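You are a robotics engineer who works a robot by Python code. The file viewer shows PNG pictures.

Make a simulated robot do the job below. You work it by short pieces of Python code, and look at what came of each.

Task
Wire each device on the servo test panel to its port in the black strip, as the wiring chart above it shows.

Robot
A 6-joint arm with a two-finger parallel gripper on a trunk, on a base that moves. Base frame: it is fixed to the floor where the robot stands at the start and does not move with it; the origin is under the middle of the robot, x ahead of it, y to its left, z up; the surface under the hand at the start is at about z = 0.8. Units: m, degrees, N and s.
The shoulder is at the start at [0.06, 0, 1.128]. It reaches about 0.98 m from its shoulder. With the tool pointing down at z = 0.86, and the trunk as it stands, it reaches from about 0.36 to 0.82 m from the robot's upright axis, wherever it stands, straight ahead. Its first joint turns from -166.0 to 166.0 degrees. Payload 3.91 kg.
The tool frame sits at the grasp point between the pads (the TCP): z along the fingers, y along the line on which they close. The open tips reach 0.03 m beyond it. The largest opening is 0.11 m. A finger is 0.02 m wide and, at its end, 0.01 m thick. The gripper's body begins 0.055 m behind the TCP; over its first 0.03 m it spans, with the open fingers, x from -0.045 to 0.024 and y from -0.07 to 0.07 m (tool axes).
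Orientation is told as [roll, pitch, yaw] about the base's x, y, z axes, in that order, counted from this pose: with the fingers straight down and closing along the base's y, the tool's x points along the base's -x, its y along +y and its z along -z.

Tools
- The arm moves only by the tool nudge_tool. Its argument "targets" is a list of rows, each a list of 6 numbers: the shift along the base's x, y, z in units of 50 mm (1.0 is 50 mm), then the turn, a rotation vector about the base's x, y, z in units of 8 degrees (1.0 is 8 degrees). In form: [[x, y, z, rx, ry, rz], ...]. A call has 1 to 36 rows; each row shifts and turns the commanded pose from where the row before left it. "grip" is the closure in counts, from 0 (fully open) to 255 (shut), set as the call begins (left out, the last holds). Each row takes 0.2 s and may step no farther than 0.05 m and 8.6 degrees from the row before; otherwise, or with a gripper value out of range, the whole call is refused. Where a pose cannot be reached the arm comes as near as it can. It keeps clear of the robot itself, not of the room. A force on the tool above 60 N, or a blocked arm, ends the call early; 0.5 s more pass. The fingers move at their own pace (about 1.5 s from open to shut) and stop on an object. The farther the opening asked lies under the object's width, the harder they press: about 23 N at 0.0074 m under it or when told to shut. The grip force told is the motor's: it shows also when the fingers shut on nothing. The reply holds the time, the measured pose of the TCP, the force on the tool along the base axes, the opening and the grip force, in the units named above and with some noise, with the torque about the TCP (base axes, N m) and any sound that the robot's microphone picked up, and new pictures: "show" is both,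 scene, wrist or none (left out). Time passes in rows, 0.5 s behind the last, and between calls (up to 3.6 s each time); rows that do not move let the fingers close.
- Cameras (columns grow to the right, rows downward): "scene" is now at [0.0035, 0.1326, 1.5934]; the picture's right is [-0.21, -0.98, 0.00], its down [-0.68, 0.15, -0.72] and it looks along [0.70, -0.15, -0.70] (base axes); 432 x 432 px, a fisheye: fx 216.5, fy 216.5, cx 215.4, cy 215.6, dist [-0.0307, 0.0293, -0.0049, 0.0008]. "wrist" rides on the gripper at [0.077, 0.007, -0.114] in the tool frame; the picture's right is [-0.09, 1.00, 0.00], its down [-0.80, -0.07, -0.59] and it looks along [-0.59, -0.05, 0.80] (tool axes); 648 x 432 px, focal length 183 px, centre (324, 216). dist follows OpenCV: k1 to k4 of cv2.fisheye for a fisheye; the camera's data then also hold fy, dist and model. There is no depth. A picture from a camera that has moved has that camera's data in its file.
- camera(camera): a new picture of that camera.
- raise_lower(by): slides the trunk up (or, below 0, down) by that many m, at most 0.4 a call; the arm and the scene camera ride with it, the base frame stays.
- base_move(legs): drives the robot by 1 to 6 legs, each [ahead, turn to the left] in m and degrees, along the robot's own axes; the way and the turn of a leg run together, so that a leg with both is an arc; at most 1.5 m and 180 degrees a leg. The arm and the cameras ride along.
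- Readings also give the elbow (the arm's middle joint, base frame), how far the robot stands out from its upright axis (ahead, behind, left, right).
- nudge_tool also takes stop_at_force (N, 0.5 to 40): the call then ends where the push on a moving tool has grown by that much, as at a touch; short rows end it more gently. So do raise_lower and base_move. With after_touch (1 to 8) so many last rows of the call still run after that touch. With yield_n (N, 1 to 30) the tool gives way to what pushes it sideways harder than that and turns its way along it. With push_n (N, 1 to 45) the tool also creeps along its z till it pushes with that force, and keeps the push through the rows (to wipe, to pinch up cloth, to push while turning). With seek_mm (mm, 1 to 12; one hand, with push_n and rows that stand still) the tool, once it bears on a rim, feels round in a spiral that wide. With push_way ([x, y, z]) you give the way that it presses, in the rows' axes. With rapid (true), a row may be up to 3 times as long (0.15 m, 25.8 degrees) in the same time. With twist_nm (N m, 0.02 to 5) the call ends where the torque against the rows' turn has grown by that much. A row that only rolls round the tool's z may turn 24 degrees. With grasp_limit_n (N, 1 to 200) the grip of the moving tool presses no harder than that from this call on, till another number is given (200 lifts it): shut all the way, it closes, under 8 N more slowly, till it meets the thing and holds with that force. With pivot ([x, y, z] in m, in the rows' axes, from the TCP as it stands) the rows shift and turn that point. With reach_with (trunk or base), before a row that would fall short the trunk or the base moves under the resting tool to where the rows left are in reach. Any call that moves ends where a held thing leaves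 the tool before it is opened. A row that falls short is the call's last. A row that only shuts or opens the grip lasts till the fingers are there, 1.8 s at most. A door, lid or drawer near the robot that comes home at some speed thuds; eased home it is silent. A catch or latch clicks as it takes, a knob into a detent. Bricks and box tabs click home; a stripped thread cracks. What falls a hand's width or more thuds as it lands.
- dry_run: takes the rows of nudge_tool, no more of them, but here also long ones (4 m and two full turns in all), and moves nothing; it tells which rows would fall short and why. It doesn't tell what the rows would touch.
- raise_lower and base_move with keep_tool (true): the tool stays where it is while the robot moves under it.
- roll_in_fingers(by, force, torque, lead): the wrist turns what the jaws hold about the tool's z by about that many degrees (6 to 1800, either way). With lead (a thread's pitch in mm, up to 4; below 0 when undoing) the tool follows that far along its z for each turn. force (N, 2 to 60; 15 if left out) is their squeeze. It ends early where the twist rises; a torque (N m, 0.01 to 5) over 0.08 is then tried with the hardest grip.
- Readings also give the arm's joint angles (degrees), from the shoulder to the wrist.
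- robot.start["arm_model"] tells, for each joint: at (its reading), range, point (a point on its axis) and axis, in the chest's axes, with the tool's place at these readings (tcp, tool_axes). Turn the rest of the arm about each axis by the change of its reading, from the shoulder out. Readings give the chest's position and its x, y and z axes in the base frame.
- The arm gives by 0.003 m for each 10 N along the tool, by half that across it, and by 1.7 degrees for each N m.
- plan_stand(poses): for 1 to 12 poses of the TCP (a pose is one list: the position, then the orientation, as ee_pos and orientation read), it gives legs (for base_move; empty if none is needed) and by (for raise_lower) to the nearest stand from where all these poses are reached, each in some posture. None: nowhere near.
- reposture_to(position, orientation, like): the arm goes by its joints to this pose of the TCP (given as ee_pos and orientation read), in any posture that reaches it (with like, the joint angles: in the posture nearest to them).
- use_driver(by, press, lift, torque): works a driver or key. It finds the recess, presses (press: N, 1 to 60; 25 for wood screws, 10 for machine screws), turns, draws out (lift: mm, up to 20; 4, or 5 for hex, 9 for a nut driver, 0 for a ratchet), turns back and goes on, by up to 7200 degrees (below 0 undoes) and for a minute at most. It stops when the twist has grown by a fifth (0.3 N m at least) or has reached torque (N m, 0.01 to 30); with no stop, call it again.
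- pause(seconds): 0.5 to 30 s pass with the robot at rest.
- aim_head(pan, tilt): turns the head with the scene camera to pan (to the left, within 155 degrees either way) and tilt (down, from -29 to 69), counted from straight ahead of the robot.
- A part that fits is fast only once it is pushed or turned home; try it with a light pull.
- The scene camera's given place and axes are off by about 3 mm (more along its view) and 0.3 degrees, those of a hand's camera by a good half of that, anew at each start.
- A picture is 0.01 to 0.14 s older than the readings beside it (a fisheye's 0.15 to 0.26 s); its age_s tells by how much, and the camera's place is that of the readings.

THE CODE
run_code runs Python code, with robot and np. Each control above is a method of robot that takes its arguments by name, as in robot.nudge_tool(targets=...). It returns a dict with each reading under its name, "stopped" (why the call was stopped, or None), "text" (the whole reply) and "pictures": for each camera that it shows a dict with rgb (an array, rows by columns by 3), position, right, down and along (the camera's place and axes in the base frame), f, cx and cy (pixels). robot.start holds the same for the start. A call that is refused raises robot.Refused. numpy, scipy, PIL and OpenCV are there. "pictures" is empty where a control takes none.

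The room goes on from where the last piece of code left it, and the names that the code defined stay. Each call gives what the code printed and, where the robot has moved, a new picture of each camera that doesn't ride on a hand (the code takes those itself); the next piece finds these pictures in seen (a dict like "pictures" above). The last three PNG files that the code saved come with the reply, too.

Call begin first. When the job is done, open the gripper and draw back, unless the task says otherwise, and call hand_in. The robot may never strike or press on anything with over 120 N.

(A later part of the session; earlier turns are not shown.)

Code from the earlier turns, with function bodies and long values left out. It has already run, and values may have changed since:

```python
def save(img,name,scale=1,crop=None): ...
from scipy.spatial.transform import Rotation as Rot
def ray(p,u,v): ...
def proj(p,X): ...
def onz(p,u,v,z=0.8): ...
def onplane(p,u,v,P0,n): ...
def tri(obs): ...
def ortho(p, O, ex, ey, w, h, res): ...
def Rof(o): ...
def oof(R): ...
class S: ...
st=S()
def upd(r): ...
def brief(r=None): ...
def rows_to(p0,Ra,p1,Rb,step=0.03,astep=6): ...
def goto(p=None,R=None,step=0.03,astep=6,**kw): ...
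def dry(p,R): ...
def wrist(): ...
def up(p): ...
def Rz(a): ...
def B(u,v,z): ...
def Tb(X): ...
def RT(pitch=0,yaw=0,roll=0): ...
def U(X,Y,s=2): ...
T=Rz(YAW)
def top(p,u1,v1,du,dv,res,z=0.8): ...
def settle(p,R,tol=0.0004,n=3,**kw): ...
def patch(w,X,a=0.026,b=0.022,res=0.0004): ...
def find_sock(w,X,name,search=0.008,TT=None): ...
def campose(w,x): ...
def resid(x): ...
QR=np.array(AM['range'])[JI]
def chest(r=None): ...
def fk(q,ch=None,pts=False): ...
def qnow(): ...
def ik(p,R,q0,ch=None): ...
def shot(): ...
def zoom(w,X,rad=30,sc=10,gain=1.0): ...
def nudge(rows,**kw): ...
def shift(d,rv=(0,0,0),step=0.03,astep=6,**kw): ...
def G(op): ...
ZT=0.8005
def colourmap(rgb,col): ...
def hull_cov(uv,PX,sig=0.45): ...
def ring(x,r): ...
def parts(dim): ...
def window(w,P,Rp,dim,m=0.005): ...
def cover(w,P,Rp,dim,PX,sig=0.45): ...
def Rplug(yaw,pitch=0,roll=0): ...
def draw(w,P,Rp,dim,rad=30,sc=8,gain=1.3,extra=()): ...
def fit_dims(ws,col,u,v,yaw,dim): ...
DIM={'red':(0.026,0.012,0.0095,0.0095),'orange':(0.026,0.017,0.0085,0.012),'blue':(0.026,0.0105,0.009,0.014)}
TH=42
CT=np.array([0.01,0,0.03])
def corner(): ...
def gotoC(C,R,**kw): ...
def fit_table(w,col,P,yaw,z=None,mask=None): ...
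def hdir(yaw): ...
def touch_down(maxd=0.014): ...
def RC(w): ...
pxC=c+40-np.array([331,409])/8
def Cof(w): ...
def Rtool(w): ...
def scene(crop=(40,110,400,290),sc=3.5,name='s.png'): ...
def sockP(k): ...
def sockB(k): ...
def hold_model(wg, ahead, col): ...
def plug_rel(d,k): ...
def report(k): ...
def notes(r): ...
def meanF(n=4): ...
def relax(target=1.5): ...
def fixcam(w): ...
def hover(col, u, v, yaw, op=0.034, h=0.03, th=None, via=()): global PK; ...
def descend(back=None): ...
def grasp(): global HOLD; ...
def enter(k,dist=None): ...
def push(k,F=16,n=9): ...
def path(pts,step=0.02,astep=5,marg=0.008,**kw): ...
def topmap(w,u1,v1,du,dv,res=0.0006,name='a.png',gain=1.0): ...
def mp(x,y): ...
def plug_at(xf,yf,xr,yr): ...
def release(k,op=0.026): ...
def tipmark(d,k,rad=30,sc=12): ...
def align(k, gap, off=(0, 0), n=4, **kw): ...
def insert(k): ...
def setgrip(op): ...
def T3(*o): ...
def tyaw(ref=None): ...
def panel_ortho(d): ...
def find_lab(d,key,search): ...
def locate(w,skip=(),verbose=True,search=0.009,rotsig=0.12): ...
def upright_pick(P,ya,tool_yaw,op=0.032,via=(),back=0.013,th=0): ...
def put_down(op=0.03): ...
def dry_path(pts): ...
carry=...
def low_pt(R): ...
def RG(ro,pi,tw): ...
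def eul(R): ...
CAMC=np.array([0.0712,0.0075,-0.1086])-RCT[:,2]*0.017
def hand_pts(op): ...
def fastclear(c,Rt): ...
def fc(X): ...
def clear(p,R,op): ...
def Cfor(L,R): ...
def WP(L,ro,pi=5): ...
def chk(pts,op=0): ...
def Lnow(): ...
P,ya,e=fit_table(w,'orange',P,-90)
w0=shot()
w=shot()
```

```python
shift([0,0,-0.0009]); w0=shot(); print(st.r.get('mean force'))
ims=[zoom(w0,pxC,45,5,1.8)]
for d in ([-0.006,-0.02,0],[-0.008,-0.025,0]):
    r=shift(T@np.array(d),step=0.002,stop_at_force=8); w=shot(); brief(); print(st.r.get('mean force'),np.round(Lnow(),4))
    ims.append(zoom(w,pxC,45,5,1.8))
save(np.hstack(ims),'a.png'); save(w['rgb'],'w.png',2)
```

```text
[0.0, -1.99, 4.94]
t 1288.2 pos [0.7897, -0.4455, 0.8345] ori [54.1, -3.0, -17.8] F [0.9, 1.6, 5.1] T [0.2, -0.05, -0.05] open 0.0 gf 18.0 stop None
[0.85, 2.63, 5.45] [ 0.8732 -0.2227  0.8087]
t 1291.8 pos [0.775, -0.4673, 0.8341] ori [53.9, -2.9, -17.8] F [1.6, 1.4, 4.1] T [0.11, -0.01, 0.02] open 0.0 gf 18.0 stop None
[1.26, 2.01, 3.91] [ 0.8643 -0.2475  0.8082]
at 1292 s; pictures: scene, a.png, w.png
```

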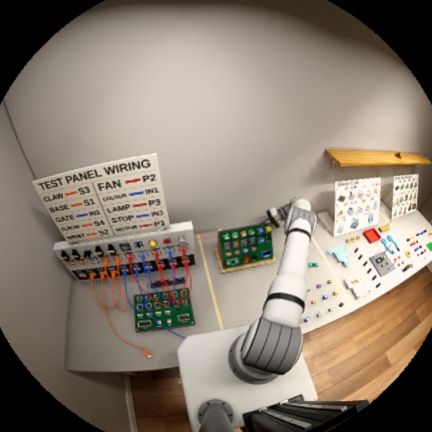

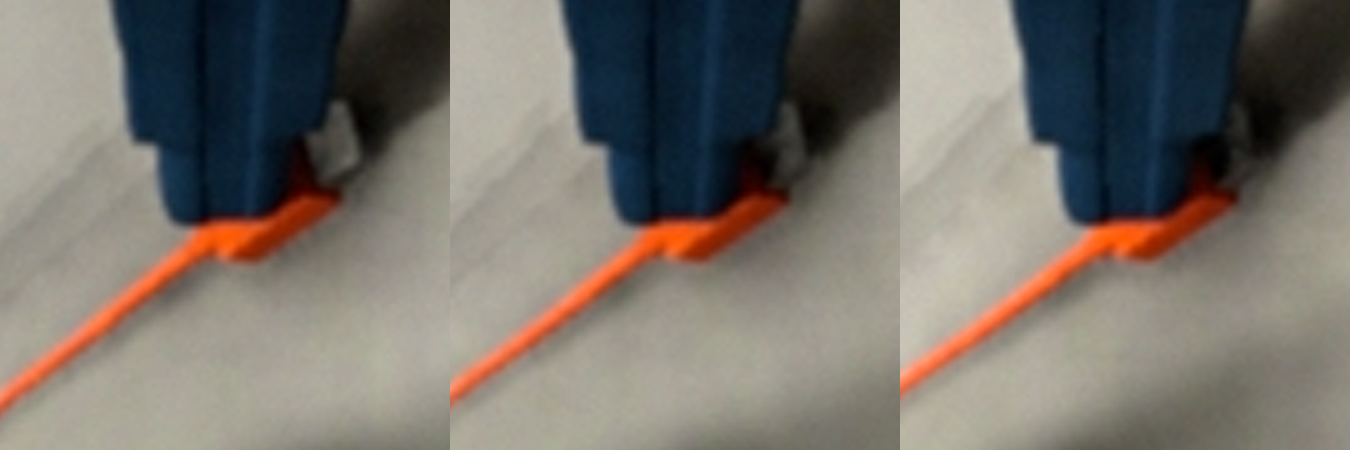

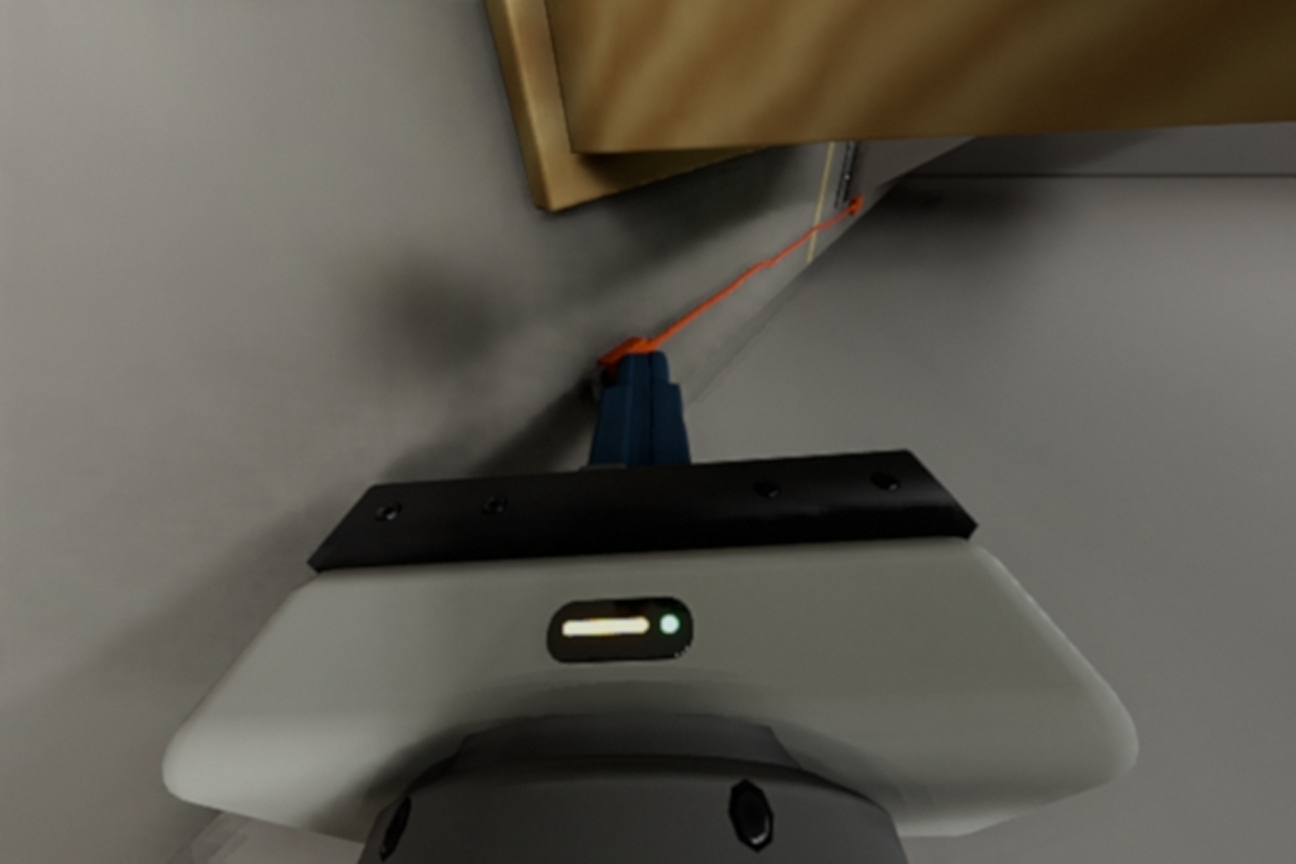

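```python
shift([0,0,0.008],step=0.003)
path([WP((0.864,-0.275,0.835),46,4.5)],step=0.008,astep=3,grip=255,stop_at_force=3,marg=0.006)
w=shot(); P,ya,e=fit_table(w,'orange',B(0.866,-0.252,ZT+0.004),-92); print(np.round(Tb(P),4),ya,e)
save(draw(w,P,Rplug(ya),DIM['orange'],rad=40,sc=8,gain=1.6),'a.png')
Pu=Tb(P-hdir(ya)*0.012)
for ro in (40,44,48):
    R=RG(ro,3,0); p=B(Pu[0]-0.002,Pu[1],0.8075)-R@low_pt(R); print(ro,{k:round(float(x),4) for k,x in clear(p,R,0).items() if k in('wall','stand','table')})
chk([WP((Pu[0]-0.002,Pu[1],0.809),44,3),WP((0.845,-0.30,0.809),44,3),WP((0.83,-0.37,0.809),44,3)])
```

```text
[ 0.8684 -0.2495  0.8038] -90.13708700676345 0.12283749494312467
40 {'wall': 0.0215, 'stand': 0.0319, 'table': 0.0305}
44 {'wall': 0.0216, 'stand': 0.04, 'table': 0.0234}
48 {'wall': 0.0218, 'stand': 0.0419, 'table': 0.0162}
[ 0.859 -0.23   0.816] {'panel': 1, 'wall': 0.0216, 'stand': 0.04, 'card': 0.1038, 'table': 0.0249} [ 32.  79.  49.  38.  79. -49.] 0.0 
    joints [[np.float64(0.6), np.float64(-0.22), np.float64(1.19)], [np.float64(0.69), np.float64(-0.29), np.float64(1.14)], [np.float64(0.86), np.float64(-0.39), np.float64(0.98)], [np.float64(0.86), np.float64(-0.34), np.float64(0.93)]]
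[ 0.837 -0.293  0.816] {'panel': 1, 'wall': 0.027, 'stand': 0.0294, 'card': 0.0729, 'table': 0.0249} [ 37.  84.  40.  35.  86. -49.] 0.0 
    joints [[np.float64(0.58), np.float64(-0.25), np.float64(1.16)], [np.float64(0.67), np.float64(-0.33), np.float64(1.12)], [np.float64(0.84), np.float64(-0.46), np.float64(0.98)], [np.float64(0.84), np.float64(-0.41), np.float64(0.93)]]
[ 0.822 -0.363  0.816] {'panel': 1, 'wall': 0.0468, 'stand': 0.0448, 'card': 0.0029, 'table': 0.0249} [ 42.  97.  11.  34. 100. -44.] 0.034 
    joints [[np.float64(0.55), np.float64(-0.27), np.float64(1.07)], [np.float64(0.64), np.float64(-0.36), np.float64(1.07)], [np.float64(0.81), np.float64(-0.52), np.float64(0.99)], [np.float64(0.82), np.float64(-0.47), np.float64(0.94)]]
at 1295 s; pictures: scene, a.png
```

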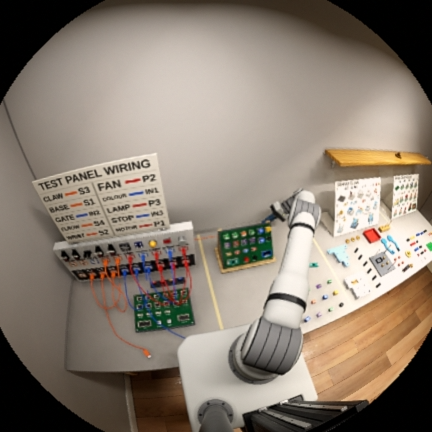

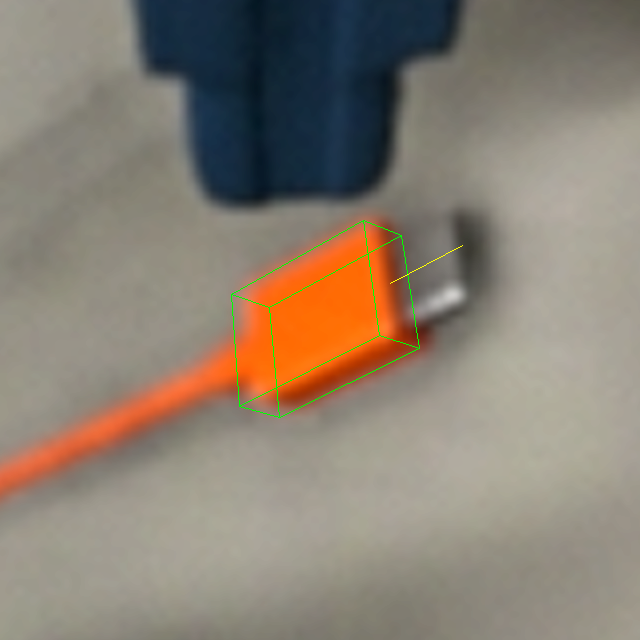

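```python
def press_drag(Pu,ro,pi,ds):
    path([WP((Pu[0],Pu[1],0.825),ro,pi),WP((Pu[0],Pu[1],0.815),ro,pi)],step=0.008,astep=3,grip=255,stop_at_force=3,marg=0.006)
    r=shift([0,0,-0.012],step=0.001,stop_at_force=2.0); print('touch L',np.round(Lnow(),4),r['stopped'] is not None)
    if not r['stopped'] or Lnow()[2]<0.805: raise RuntimeError('not on plug')
    shift([0,0,-0.0008]); w0=shot(); print(st.r.get('mean force')); ims=[zoom(w0,pxC,45,4,1.8)]
    for d in ds:
        r=shift(T@np.array(d),step=0.002,stop_at_force=8); w=shot(); print(st.r.get('mean force'),np.round(Lnow(),4),r['stopped'],st.r['joint angles'])
        ims.append(zoom(w,pxC,45,4,1.8))
    save(np.hstack(ims),'a.png')
    shift([0,0,0.012],step=0.003)
chk([WP((Pu[0]-0.002,Pu[1],0.809),34,3),WP((0.84,-0.31,0.809),34,3)])
press_drag((Pu[0]-0.002,Pu[1]),34,3,[[-0.008,-0.025,0]]*3)
w=shot(); save(w['rgb'],'w.png',2)
```

```text
[ 0.859 -0.229  0.814] {'panel': 1, 'wall': 0.0213, 'stand': 0.0193, 'card': 0.1146, 'table': 0.0423} [ 30.  74.  58.  33.  68. -48.] 0.0 
    joints [[np.float64(0.6), np.float64(-0.21), np.float64(1.23)], [np.float64(0.7), np.float64(-0.26), np.float64(1.18)], [np.float64(0.86), np.float64(-0.36), np.float64(1.01)], [np.float64(0.86), np.float64(-0.32), np.float64(0.95)]]
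[ 0.833 -0.302  0.814] {'panel': 1, 'wall': 0.0279, 'stand': 0.026, 'card': 0.0981, 'table': 0.0423} [ 36.  77.  51.  30.  74. -50.] 0.0 
    joints [[np.float64(0.58), np.float64(-0.24), np.float64(1.21)], [np.float64(0.67), np.float64(-0.31), np.float64(1.16)], [np.float64(0.83), np.float64(-0.43), np.float64(1.01)], [np.float64(0.83), np.float64(-0.39), np.float64(0.95)]]
touch L [ 0.8663 -0.2357  0.8081] True
[0.23, 1.63, 3.25]
[0.51, 0.87, 2.68] [ 0.8589 -0.2606  0.809 ] None [31.8, 74.7, 0.0, 55.8, 31.9, 70.3, -48.3]
[0.72, 1.0, 2.78] [ 0.8509 -0.2857  0.8081] None [33.9, 76.0, 0.0, 52.8, 30.7, 72.6, -48.9]
[0.87, 1.59, 4.19] [ 0.8412 -0.3099  0.8086] None [35.9, 77.4, 0.0, 49.7, 29.7, 74.9, -49.4]
at 1314 s; pictures: scene, a.png, w.png
```

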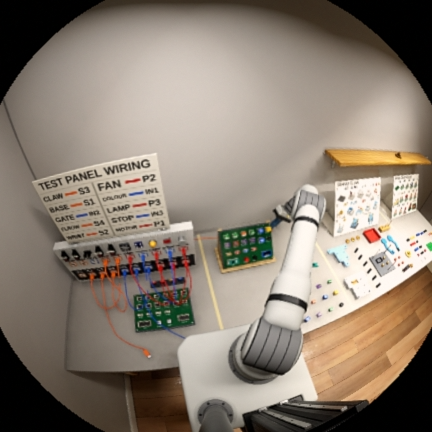

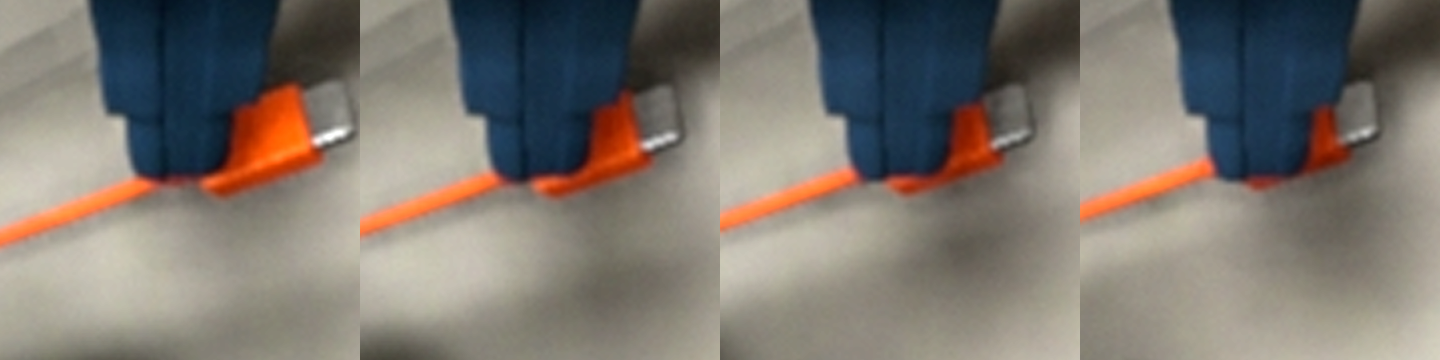

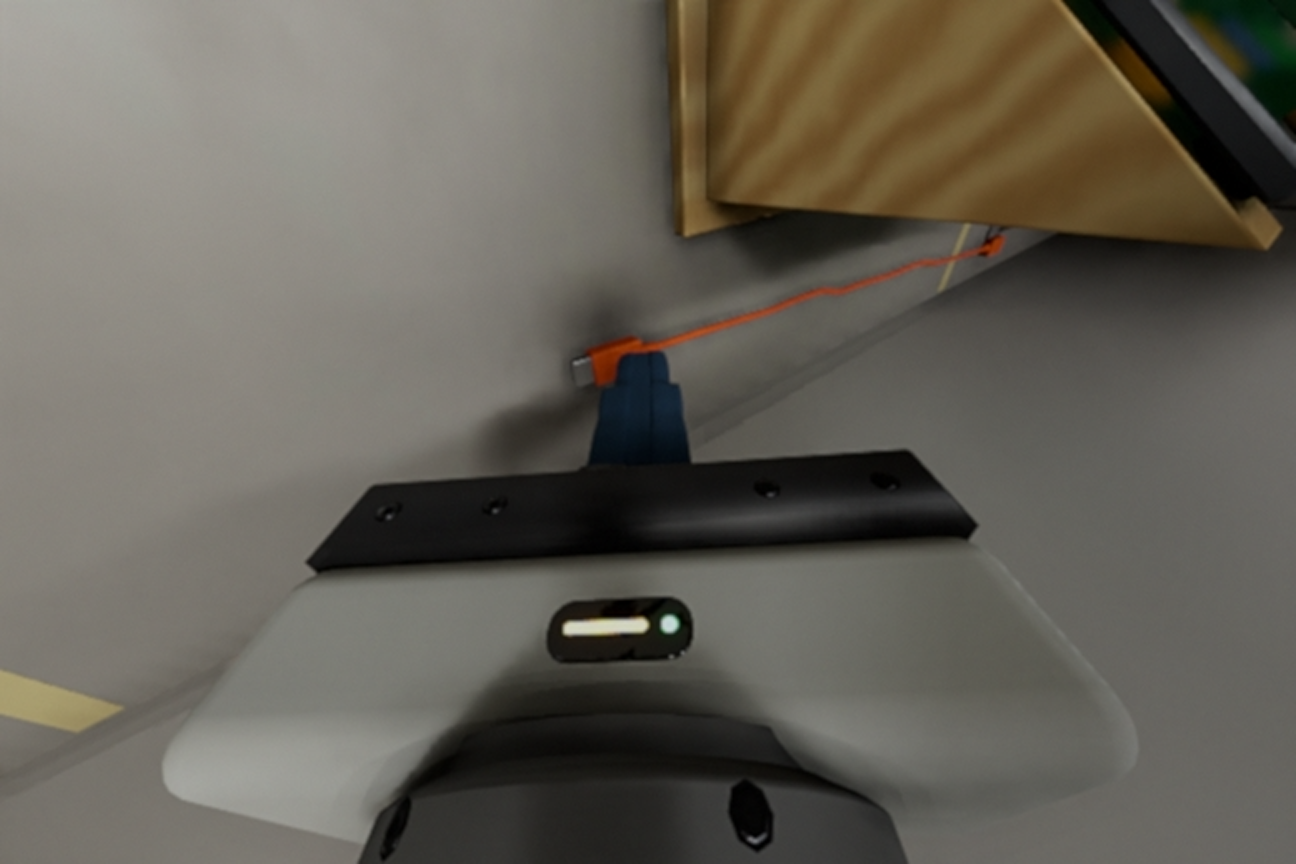

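```python
path([WP((0.845,-0.335,0.84),20,3)],step=0.008,astep=3,grip=255,stop_at_force=3,marg=0.006)
w=shot(); P,ya,e=fit_table(w,'orange',B(0.846,-0.32,ZT+0.004),-92); print(np.round(Tb(P),4),ya,e)
save(draw(w,P,Rplug(ya),DIM['orange'],rad=40,sc=8,gain=1.6),'b.png')
Pu=Tb(P-hdir(ya)*0.015)
chk([WP((Pu[0]-0.003,Pu[1],0.809),20,3),WP((0.825,-0.37,0.809),20,3)])
press_drag((Pu[0]-0.003,Pu[1]),20,3,[[-0.006,-0.021,0]]*3)
shift([0,0,0.02]); w=shot(); save(w['rgb'],'w.png',2)
```

```text
[ 0.8481 -0.3161  0.8038] -92.37643877885546 0.11310562580733378
[ 0.839 -0.292  0.812] {'panel': 1, 'wall': 0.0408, 'stand': 0.0221, 'card': 0.145, 'table': 0.0648} [ 32.  69.  64.  22.  58. -46.] 0.0 
    joints [[np.float64(0.59), np.float64(-0.21), np.float64(1.26)], [np.float64(0.68), np.float64(-0.27), np.float64(1.2)], [np.float64(0.84), np.float64(-0.37), np.float64(1.03)], [np.float64(0.84), np.float64(-0.35), np.float64(0.97)]]
[ 0.818 -0.361  0.812] {'panel': 1, 'wall': 0.0468, 'stand': 0.0203, 'card': 0.0969, 'table': 0.0648} [ 37.  73.  56.  20.  63. -48.] 0.0 
    joints [[np.float64(0.57), np.float64(-0.25), np.float64(1.23)], [np.float64(0.66), np.float64(-0.32), np.float64(1.19)], [np.float64(0.82), np.float64(-0.44), np.float64(1.03)], [np.float64(0.82), np.float64(-0.42), np.float64(0.97)]]
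touch L [ 0.8439 -0.3023  0.8099] True
[0.01, -1.12, 2.97]
[0.09, 0.42, 0.66] [ 0.8375 -0.3232  0.8089] None [33.5, 70.1, 0.0, 61.8, 21.2, 59.1, -46.7]
[-0.06, 0.97, 2.68] [ 0.8315 -0.3441  0.8087] None [35.1, 71.1, 0.0, 59.3, 20.5, 60.7, -47.5]
[1.17, 1.85, 3.43] [ 0.8246 -0.3632  0.8083] None [36.8, 72.2, 0.0, 57.0, 19.9, 62.5, -48.3]
at 1333 s; pictures: scene, b.png, a.png, w.png
```

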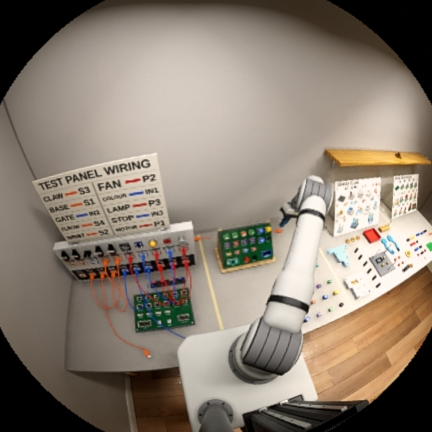

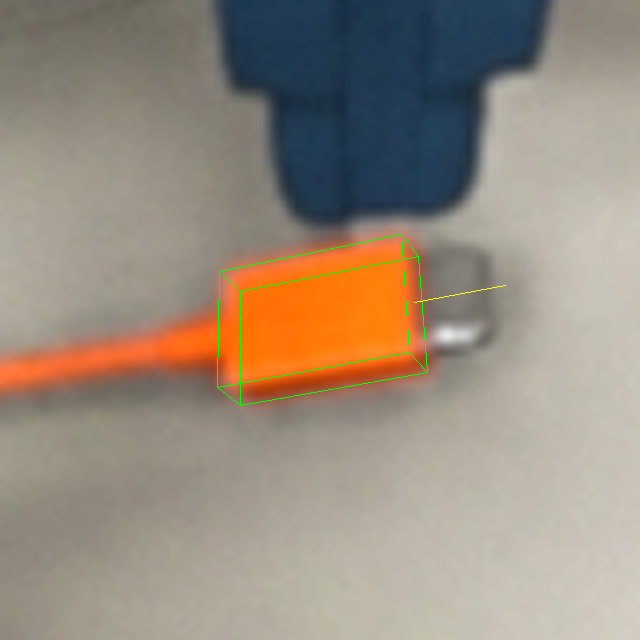

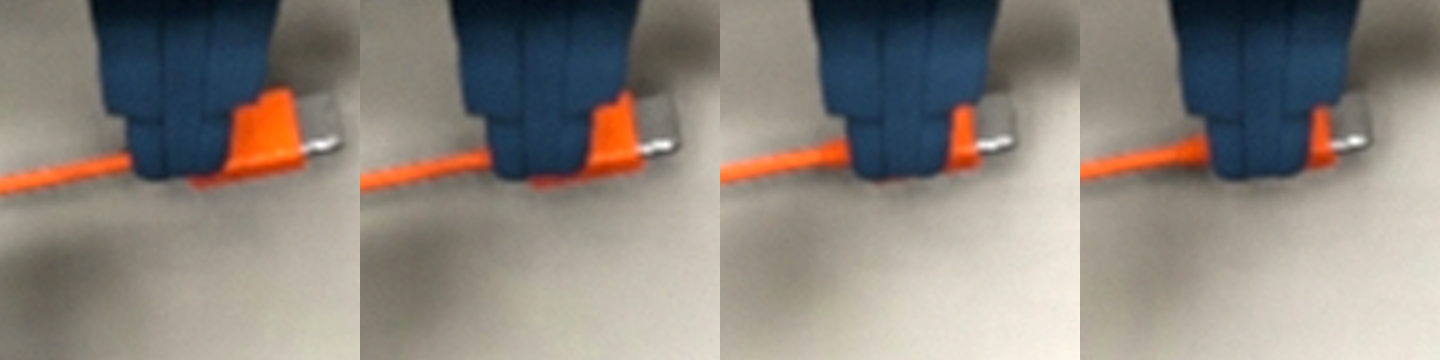

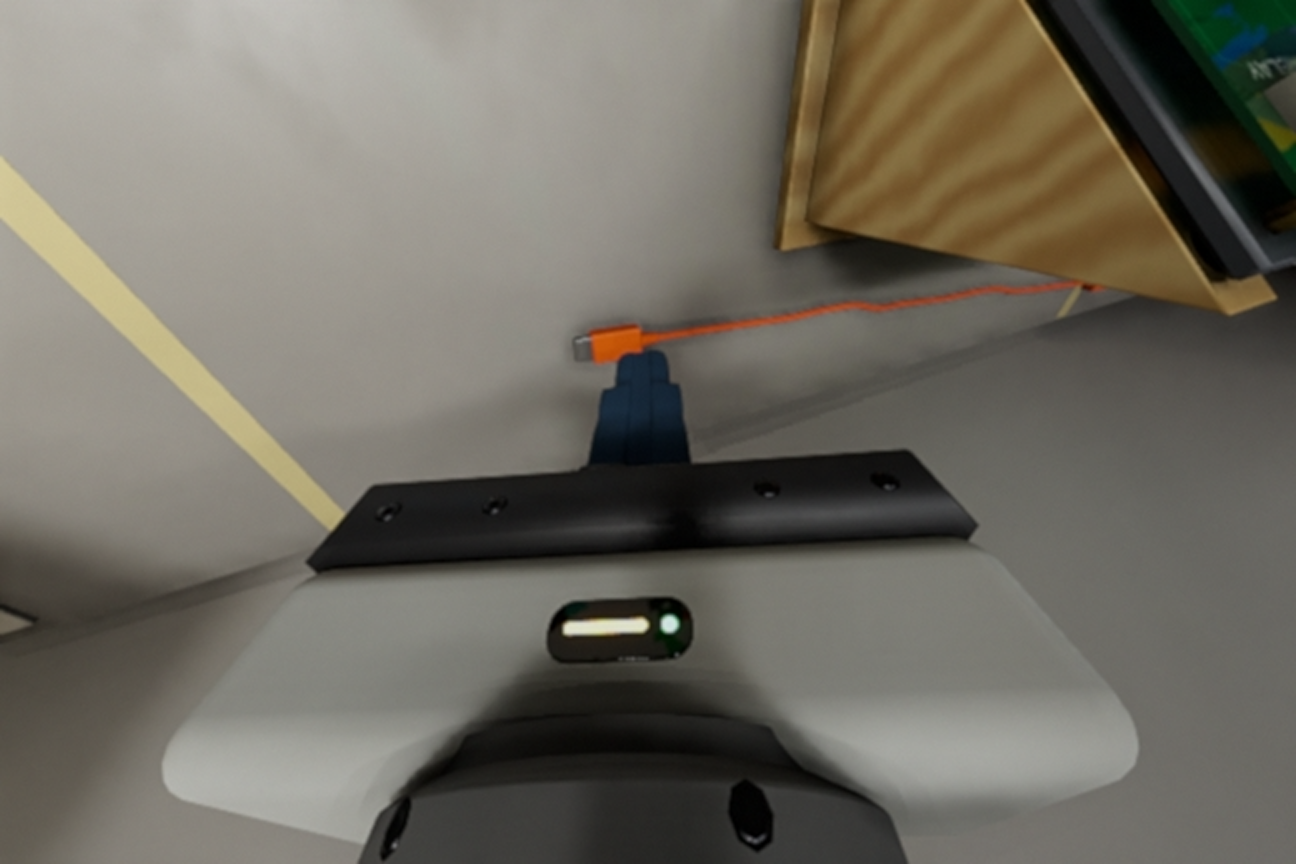

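```python
P,ya,e=fit_table(w,'orange',B(0.832,-0.373,ZT+0.004),-93); print(np.round(Tb(P),4),ya,e)
via=[((0.82,-0.40,0.90),0,0),((0.82,-0.39,0.90),0,-45),((0.82,-0.38,0.88),0,ya)]
chk(via+[((0.83,-0.36,0.81),0,ya)],0.036)
path(via,grip=G(0.036))
w=shot(); P,ya,e=fit_table(w,'orange',P,ya); print(np.round(Tb(P),4),ya,e)
save(draw(w,P,Rplug(ya),DIM['orange'],rad=40,sc=8,gain=1.6),'b.png'); save(w['rgb'],'w.png',2)
```

```text
[ 0.832  -0.3682  0.8038] -93.71298384858086 0.14828421283147988
[ 0.82 -0.4   0.9 ] {'panel': 1, 'wall': 0.055, 'stand': 0.061, 'card': 0.1121, 'table': 0.1148} [ 34.  61.  64.   0.  56. -35.] 0.0 
    joints [[np.float64(0.56), np.float64(-0.21), np.float64(1.31)], [np.float64(0.66), np.float64(-0.28), np.float64(1.28)], [np.float64(0.83), np.float64(-0.4), np.float64(1.14)], [np.float64(0.83), np.float64(-0.4), np.float64(1.07)]]
[ 0.82 -0.39  0.9 ] {'panel': 1, 'wall': 0.0219, 'stand': 0.0657, 'card': 0.118, 'table': 0.183} [34. 60. 65.  0. 55. 10.] 0.0 
    joints [[np.float64(0.56), np.float64(-0.21), np.float64(1.32)], [np.float64(0.66), np.float64(-0.28), np.float64(1.28)], [np.float64(0.83), np.float64(-0.4), np.float64(1.14)], [np.float64(0.83), np.float64(-0.4), np.float64(1.07)]]
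[ 0.82 -0.38  0.88] {'panel': 1, 'wall': 0.0214, 'stand': 0.0515, 'card': 0.1235, 'table': 0.163} [34. 60. 68.  0. 51. 59.] 0.0 
    joints [[np.float64(0.56), np.float64(-0.21), np.float64(1.32)], [np.float64(0.66), np.float64(-0.28), np.float64(1.27)], [np.float64(0.82), np.float64(-0.39), np.float64(1.12)], [np.float64(0.82), np.float64(-0.39), np.float64(1.05)]]
[ 0.83 -0.36  0.81] {'panel': 1, 'wall': 0.0292, 'stand': 0.0302, 'card': 0.1655, 'table': 0.093} [32. 67. 67.  0. 46. 61.] 0.0 
    joints [[np.float64(0.58), np.float64(-0.21), np.float64(1.27)], [np.float64(0.68), np.float64(-0.27), np.float64(1.22)], [np.float64(0.83), np.float64(-0.37), np.float64(1.05)], [np.float64(0.83), np.float64(-0.37), np.float64(0.98)]]
[ 0.833  -0.3686  0.8038] -94.34894344029003 0.13293244663746223
at 1339 s; pictures: scene, b.png, w.png
```

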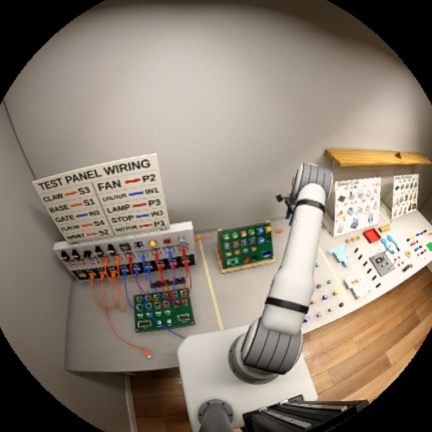

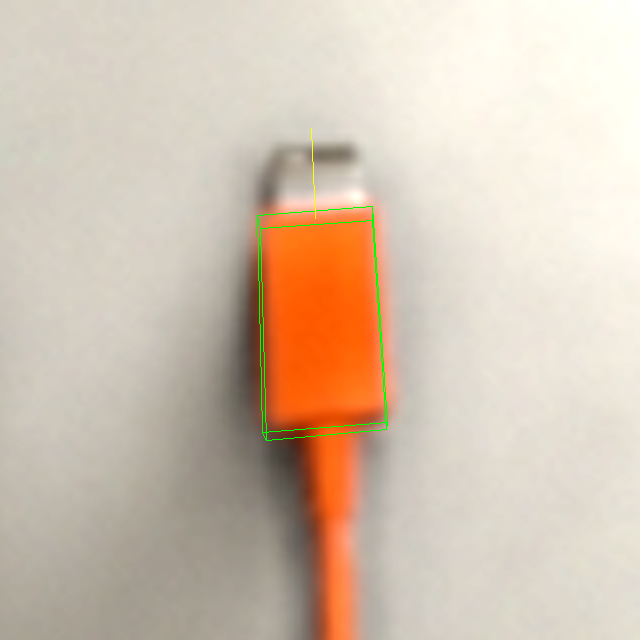

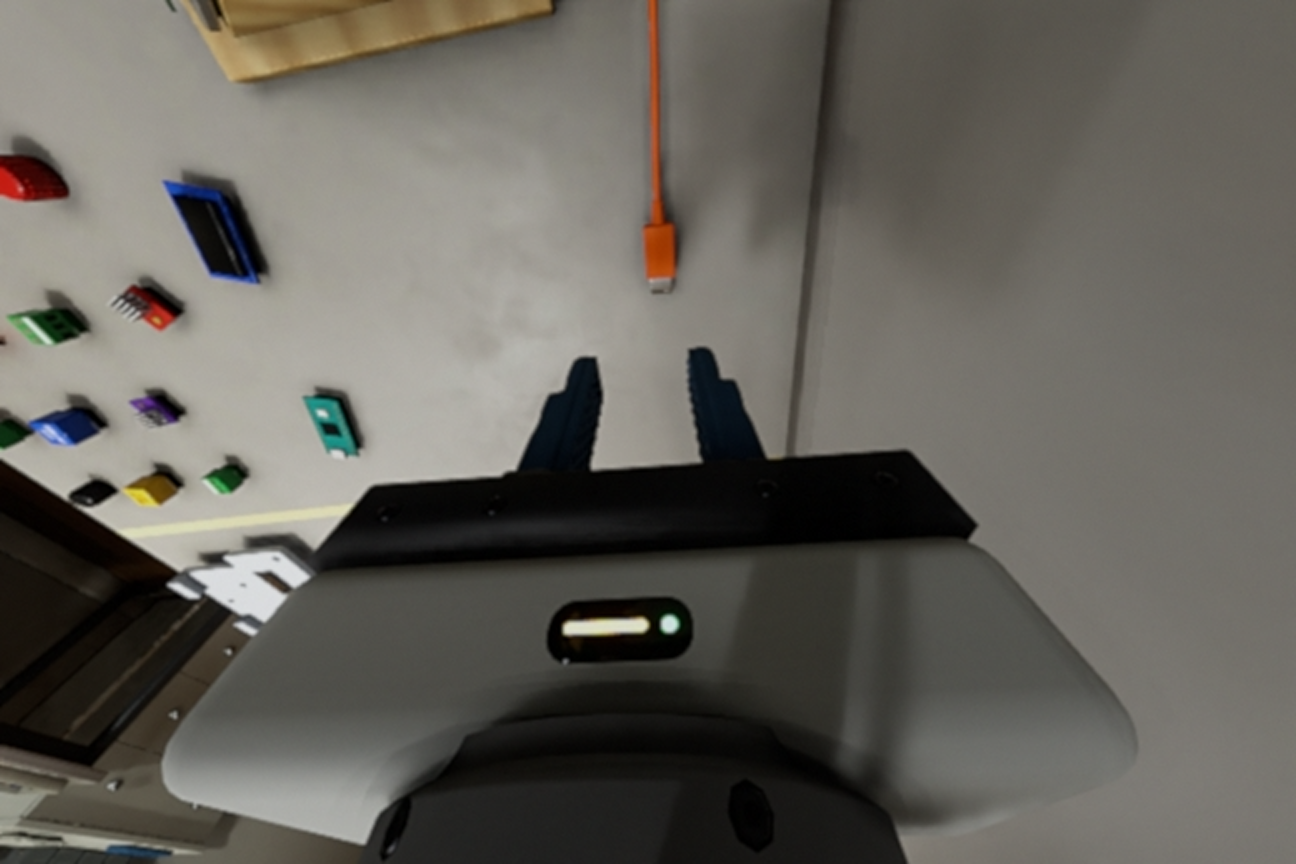

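```python
im=upright_pick(P,ya,ya,op=0.036); save(im,'a.png')
print(st.r['opening'])
```

```text
touch [ 0.8341 -0.3446  0.8009]
t 1346.9 pos [0.7229, -0.545, 0.8309] ori [0.0, 0.1, -108.6] F [0.4, -0.2, 0.1] T [0.01, 0.0, 0.03] open 0.0149 gf 22.9 stop None
0.0149
at 1349 s; pictures: scene, a.png
```

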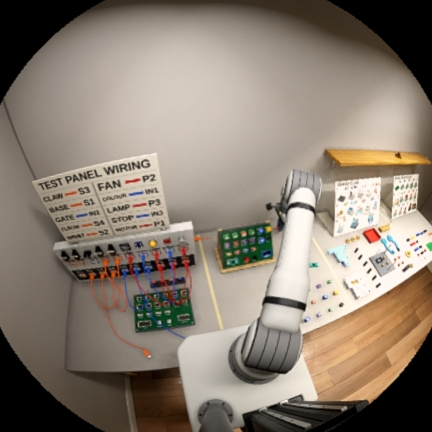

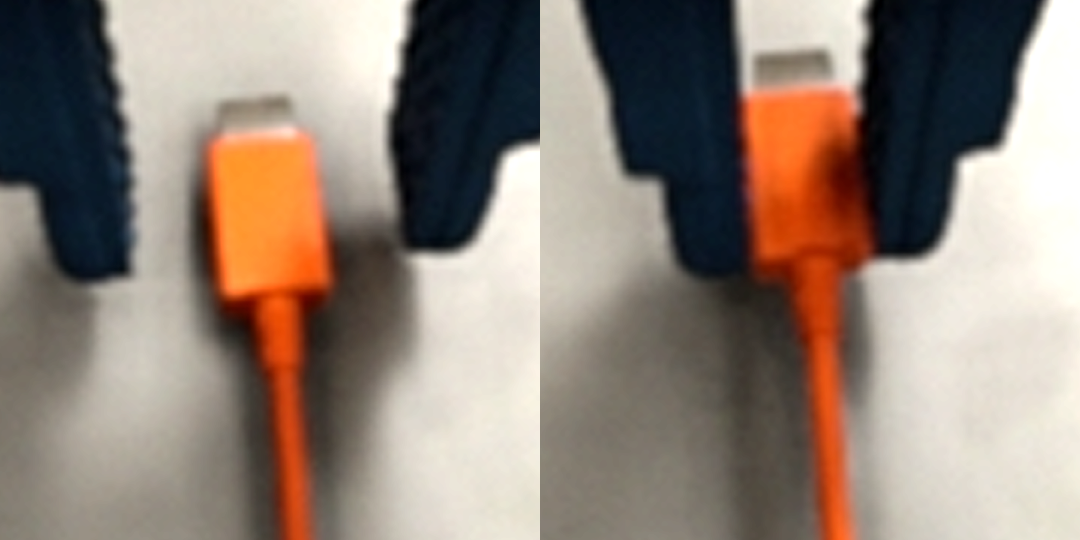

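```python
path([((0.83,-0.43,0.82),0,-88),((0.81,-0.465,0.82),0,-70),((0.79,-0.455,0.815),0,-55)],step=0.01,astep=4)
put_down(0.034)
w=shot()
c=Tb(corner()); P0=B(0.79,-0.455,ZT+0.004)+hdir(-55)*0.024
P,ya,e=fit_table(w,'orange',P0,-55); print(np.round(Tb(P),4),ya,e)
save(draw(w,P,Rplug(ya),DIM['orange'],rad=40,sc=8,gain=1.6),'b.png'); save(w['rgb'],'w.png',2)
Pt=Tb(P); Cc=Tb(P-hdir(ya)*0.0205)
chk([((Cc[0],Cc[1],0.86),20,ya),((Cc[0],Cc[1],0.86),42,ya),((Cc[0],Cc[1],0.801),42,ya)],0.034)
print(TH)
```

```text
touch [ 0.7879 -0.4547  0.801 ]
[ 0.7997 -0.479   0.8038] -69.88910881175526 0.15157475163369283
[ 0.793 -0.46   0.86 ] {'panel': 1, 'wall': 0.0545, 'stand': 0.0598, 'card': 0.0663, 'table': 0.1191} [ 36.  58.  79. -23.  28.  52.] 0.0 
    joints [[np.float64(0.55), np.float64(-0.22), np.float64(1.33)], [np.float64(0.63), np.float64(-0.29), np.float64(1.27)], [np.float64(0.77), np.float64(-0.39), np.float64(1.08)], [np.float64(0.78), np.float64(-0.42), np.float64(1.02)]]
[ 0.793 -0.46   0.86 ] {'panel': 1, 'wall': 0.0664, 'stand': 0.0292, 'card': 0.1017, 'table': 0.1024} [  32.   56.   93. -102.   24.  132.] 0.0 
    joints [[np.float64(0.56), np.float64(-0.2), np.float64(1.34)], [np.float64(0.63), np.float64(-0.25), np.float64(1.26)], [np.float64(0.74), np.float64(-0.32), np.float64(1.04)], [np.float64(0.76), np.float64(-0.36), np.float64(0.99)]]
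[ 0.793 -0.46   0.801] {'panel': 1, 'wall': 0.0771, 'stand': 0.0292, 'card': 0.117, 'table': 0.0434} [  32.   63.   90. -110.   25.  141.] 0.0 
    joints [[np.float64(0.57), np.float64(-0.21), np.float64(1.3)], [np.float64(0.65), np.float64(-0.26), np.float64(1.21)], [np.float64(0.74), np.float64(-0.32), np.float64(0.98)], [np.float64(0.76), np.float64(-0.36), np.float64(0.93)]]
42
at 1360 s; pictures: scene, b.png, w.png
```

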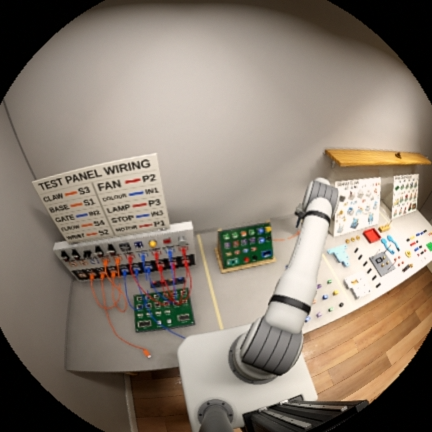

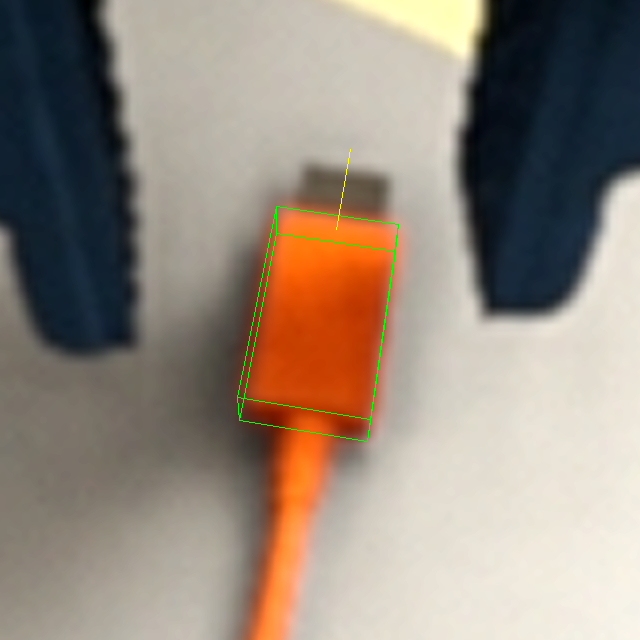

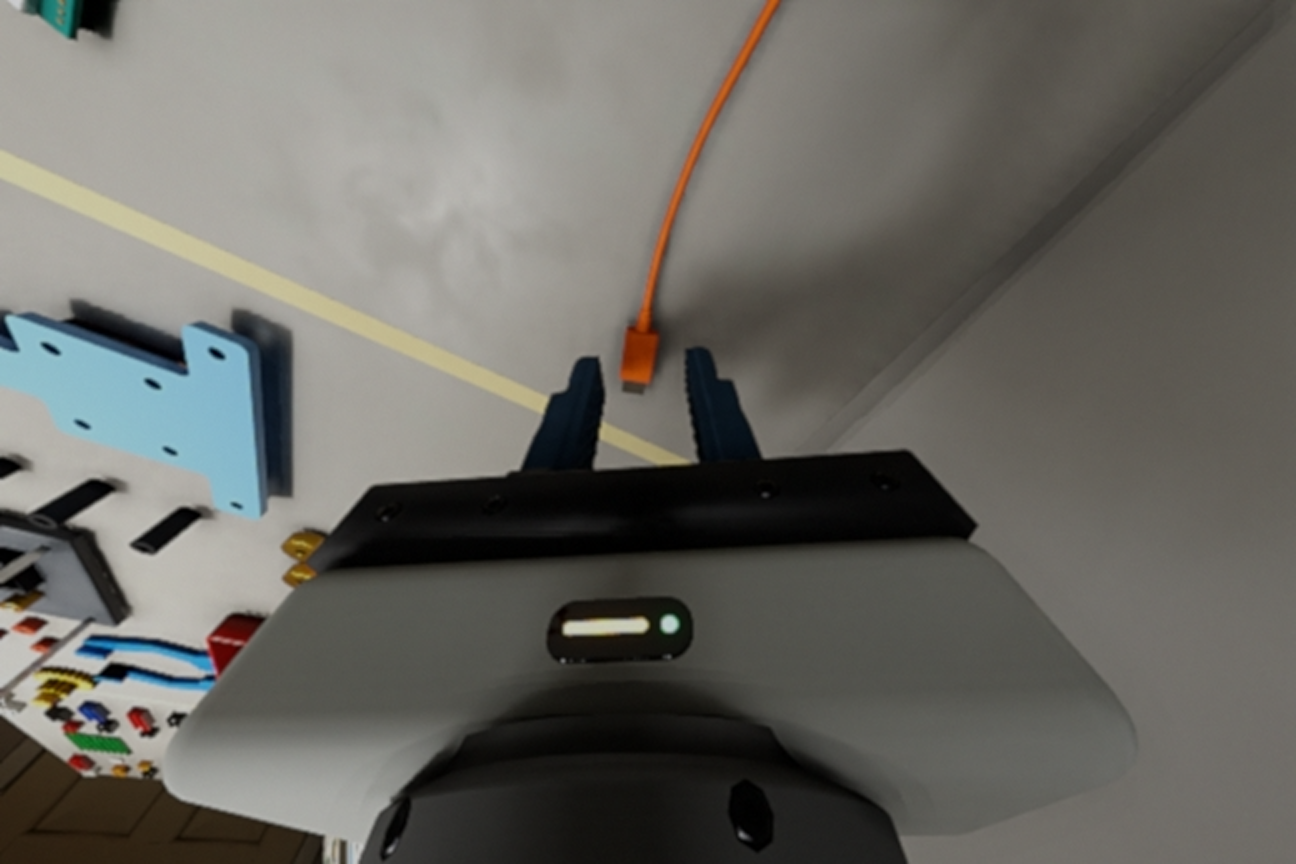

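```python
im=upright_pick(P,ya,ya,op=0.036); save(im,'a.png')
path([((0.785,-0.475,0.815),0,-42)],step=0.01,astep=4)
put_down(0.036)
w=shot(); P0=B(0.785,-0.475,ZT+0.004)+hdir(-50)*0.024
P,ya,e=fit_table(w,'orange',P0,-55); print(np.round(Tb(P),4),ya,e)
save(draw(w,P,Rplug(ya),DIM['orange'],rad=40,sc=8,gain=1.6),'b.png'); save(w['rgb'],'w.png',2)
Pt=Tb(P); Cc=Tb(P-hdir(ya)*0.0205)
chk([((Cc[0],Cc[1],0.86),20,ya),((Cc[0],Cc[1],0.86),42,ya),((Cc[0],Cc[1],0.801),42,ya)],0.034)
```

```text
touch [ 0.7917 -0.4577  0.7986]
t 1368.5 pos [0.6594, -0.6469, 0.8301] ori [0.0, 0.0, -83.7] F [0.9, 0.3, 0.1] T [0.0, -0.01, 0.02] open 0.0151 gf 23.2 stop None
touch [ 0.7861 -0.4774  0.8003]
[ 0.7979 -0.4998  0.8038] -62.48397468044632 0.1353905275154724
[ 0.788 -0.482  0.86 ] {'panel': 1, 'wall': 0.0585, 'stand': 0.0857, 'card': 0.0373, 'table': 0.1173} [ 39.  59.  77. -17.  26.  37.] 0.0 
    joints [[np.float64(0.54), np.float64(-0.24), np.float64(1.32)], [np.float64(0.62), np.float64(-0.31), np.float64(1.27)], [np.float64(0.76), np.float64(-0.42), np.float64(1.08)], [np.float64(0.77), np.float64(-0.44), np.float64(1.02)]]
[ 0.788 -0.482  0.86 ] {'panel': 1, 'wall': 0.0726, 'stand': 0.0568, 'card': 0.0723, 'table': 0.1024} [  36.   56.   93. -116.   19.  137.] 0.0 
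    joints [[np.float64(0.54), np.float64(-0.22), np.float64(1.34)], [np.float64(0.62), np.float64(-0.27), np.float64(1.26)], [np.float64(0.72), np.float64(-0.35), np.float64(1.04)], [np.float64(0.74), np.float64(-0.39), np.float64(0.99)]]
[ 0.788 -0.482  0.801] {'panel': 1, 'wall': 0.0869, 'stand': 0.0568, 'card': 0.0928, 'table': 0.0434} [  36.   63.   90. -125.   21.  147.] 0.0 
    joints [[np.float64(0.56), np.float64(-0.23), np.float64(1.3)], [np.float64(0.63), np.float64(-0.28), np.float64(1.21)], [np.float64(0.72), np.float64(-0.35), np.float64(0.98)], [np.float64(0.74), np.float64(-0.39), np.float64(0.93)]]
at 1379 s; pictures: scene, a.png, b.png, w.png
```

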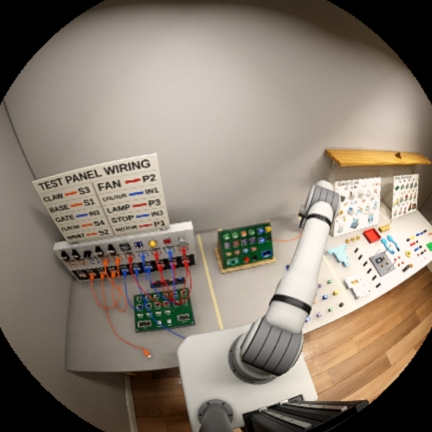

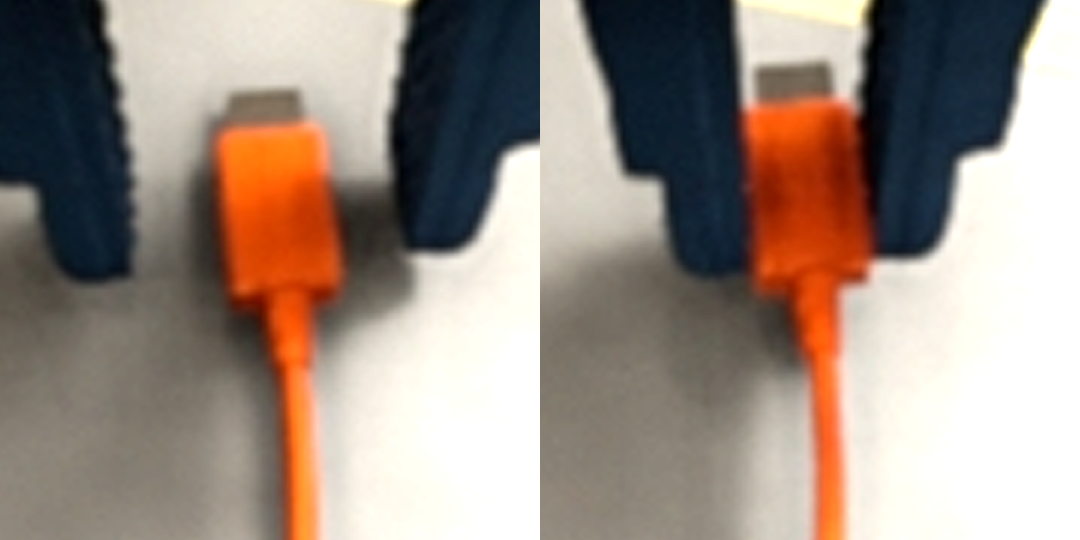

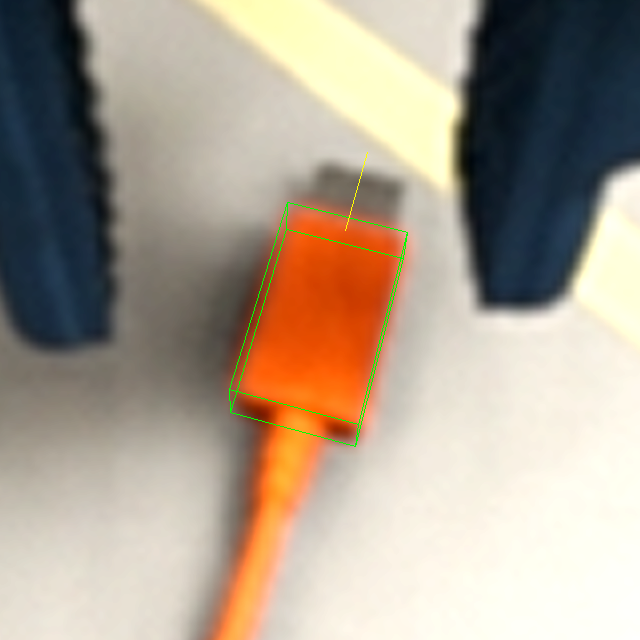

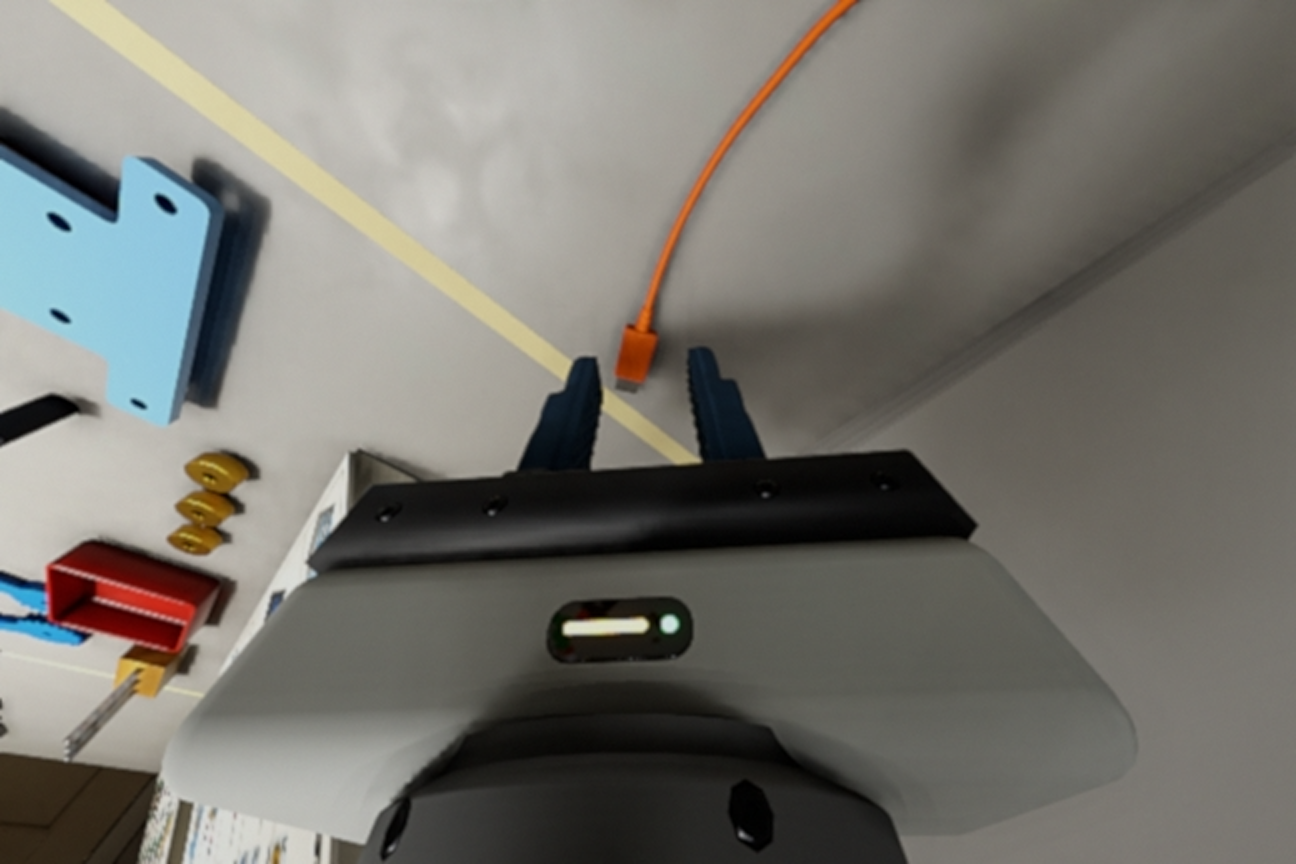

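```python
w=hover('orange',Pt[0],Pt[1],ya,op=0.034,via=[((Cc[0],Cc[1],0.86),20,ya)])
save(PK['im'],'a.png')
lift=[((0.82,-0.47,0.90),42,-60),((0.83,-0.47,1.15),42,-60),((0.83,-0.44,1.32),42,-55)]
def chk2(pts,op=0):
    p,Rc=st.p,st.R; q=qnow()
    for (c,th,ya,*ro) in pts:
        Rn=RT(th,ya,*ro); pn=B(*c)-Rn@CT; worst={}; em=0; qs=[]
        for r_ in rows_to(p,Rc,pn,Rn,0.02,5):
            p=p+np.array(r_[:3])*0.05; Rc=Rot.from_rotvec(np.array(r_[3:])*8,degrees=True).as_matrix()@Rc
            for k_,v_ in clear(p,Rc,op).items(): worst[k_]=min(worst.get(k_,1),round(float(v_),3))
            q,er=ik(p,Rc,q); em=max(em,er); qs.append(q)
        qs=np.array(qs)
        print(np.round(c,3),th,ya,{k:v for k,v in worst.items() if v<0.05},np.round(q),'min|q6|',round(np.abs(qs[:,4]).min()),'lim',bool((qs<QR[:,0]).any() or (qs>QR[:,1]).any()),round(em,4))
chk2(lift+carry,0.015); print(QR)
```

```text
plug [ 0.8002 -0.5022  0.8038] -63.1 res 0.17 q [35.9, 59.6, 0.0, 92.4, -122.5, 20.1, 143.9]
[ 0.82 -0.47  0.9 ] 42 -60 {'stand': 0.048} [  34.   53.   91. -101.   17.  121.] min|q6| 17 lim False 0.0
[ 0.83 -0.47  1.15] 42 -60 {'wall': 0.047, 'stand': 0.048} [ 33.  33.  84. -37.  29.  53.] min|q6| 17 lim False 0.0
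[ 0.83 -0.44  1.32] 42 -55 {'wall': 0.048} [ 32.  25.  70. -20.  47.  31.] min|q6| 31 lim False 0.0
[ 0.72 -0.38  1.4 ] 42 -45 {} [36.  5. 85. -7. 48. 10.] min|q6| 46 lim False 0.0
[ 0.66 -0.15  1.4 ] 42 -15 {} [ 22. -19. 108.   7.  49. -10.] min|q6| 47 lim False 0.0
[0.63 0.15 1.4 ] 42 10 {} [-31. -22. 110. -17.  52.  26.] min|q6| 49 lim False 0.0
[0.5  0.42 1.38] 42 35 {} [-72.  -7. 102. -29.  53.  47.] min|q6| 52 lim False 0.0
[0.385 0.49  1.28 ] 42 45 {} [-88.  -1. 111. -40.  44.  65.] min|q6| 44 lim False 0.0
[[-164.  164.]
 [ -84.  118.]
 [   2.  147.]
 [-164.  164.]
 [-115.  115.]
 [-172.  172.]]
at 1382 s; pictures: scene, a.png
```

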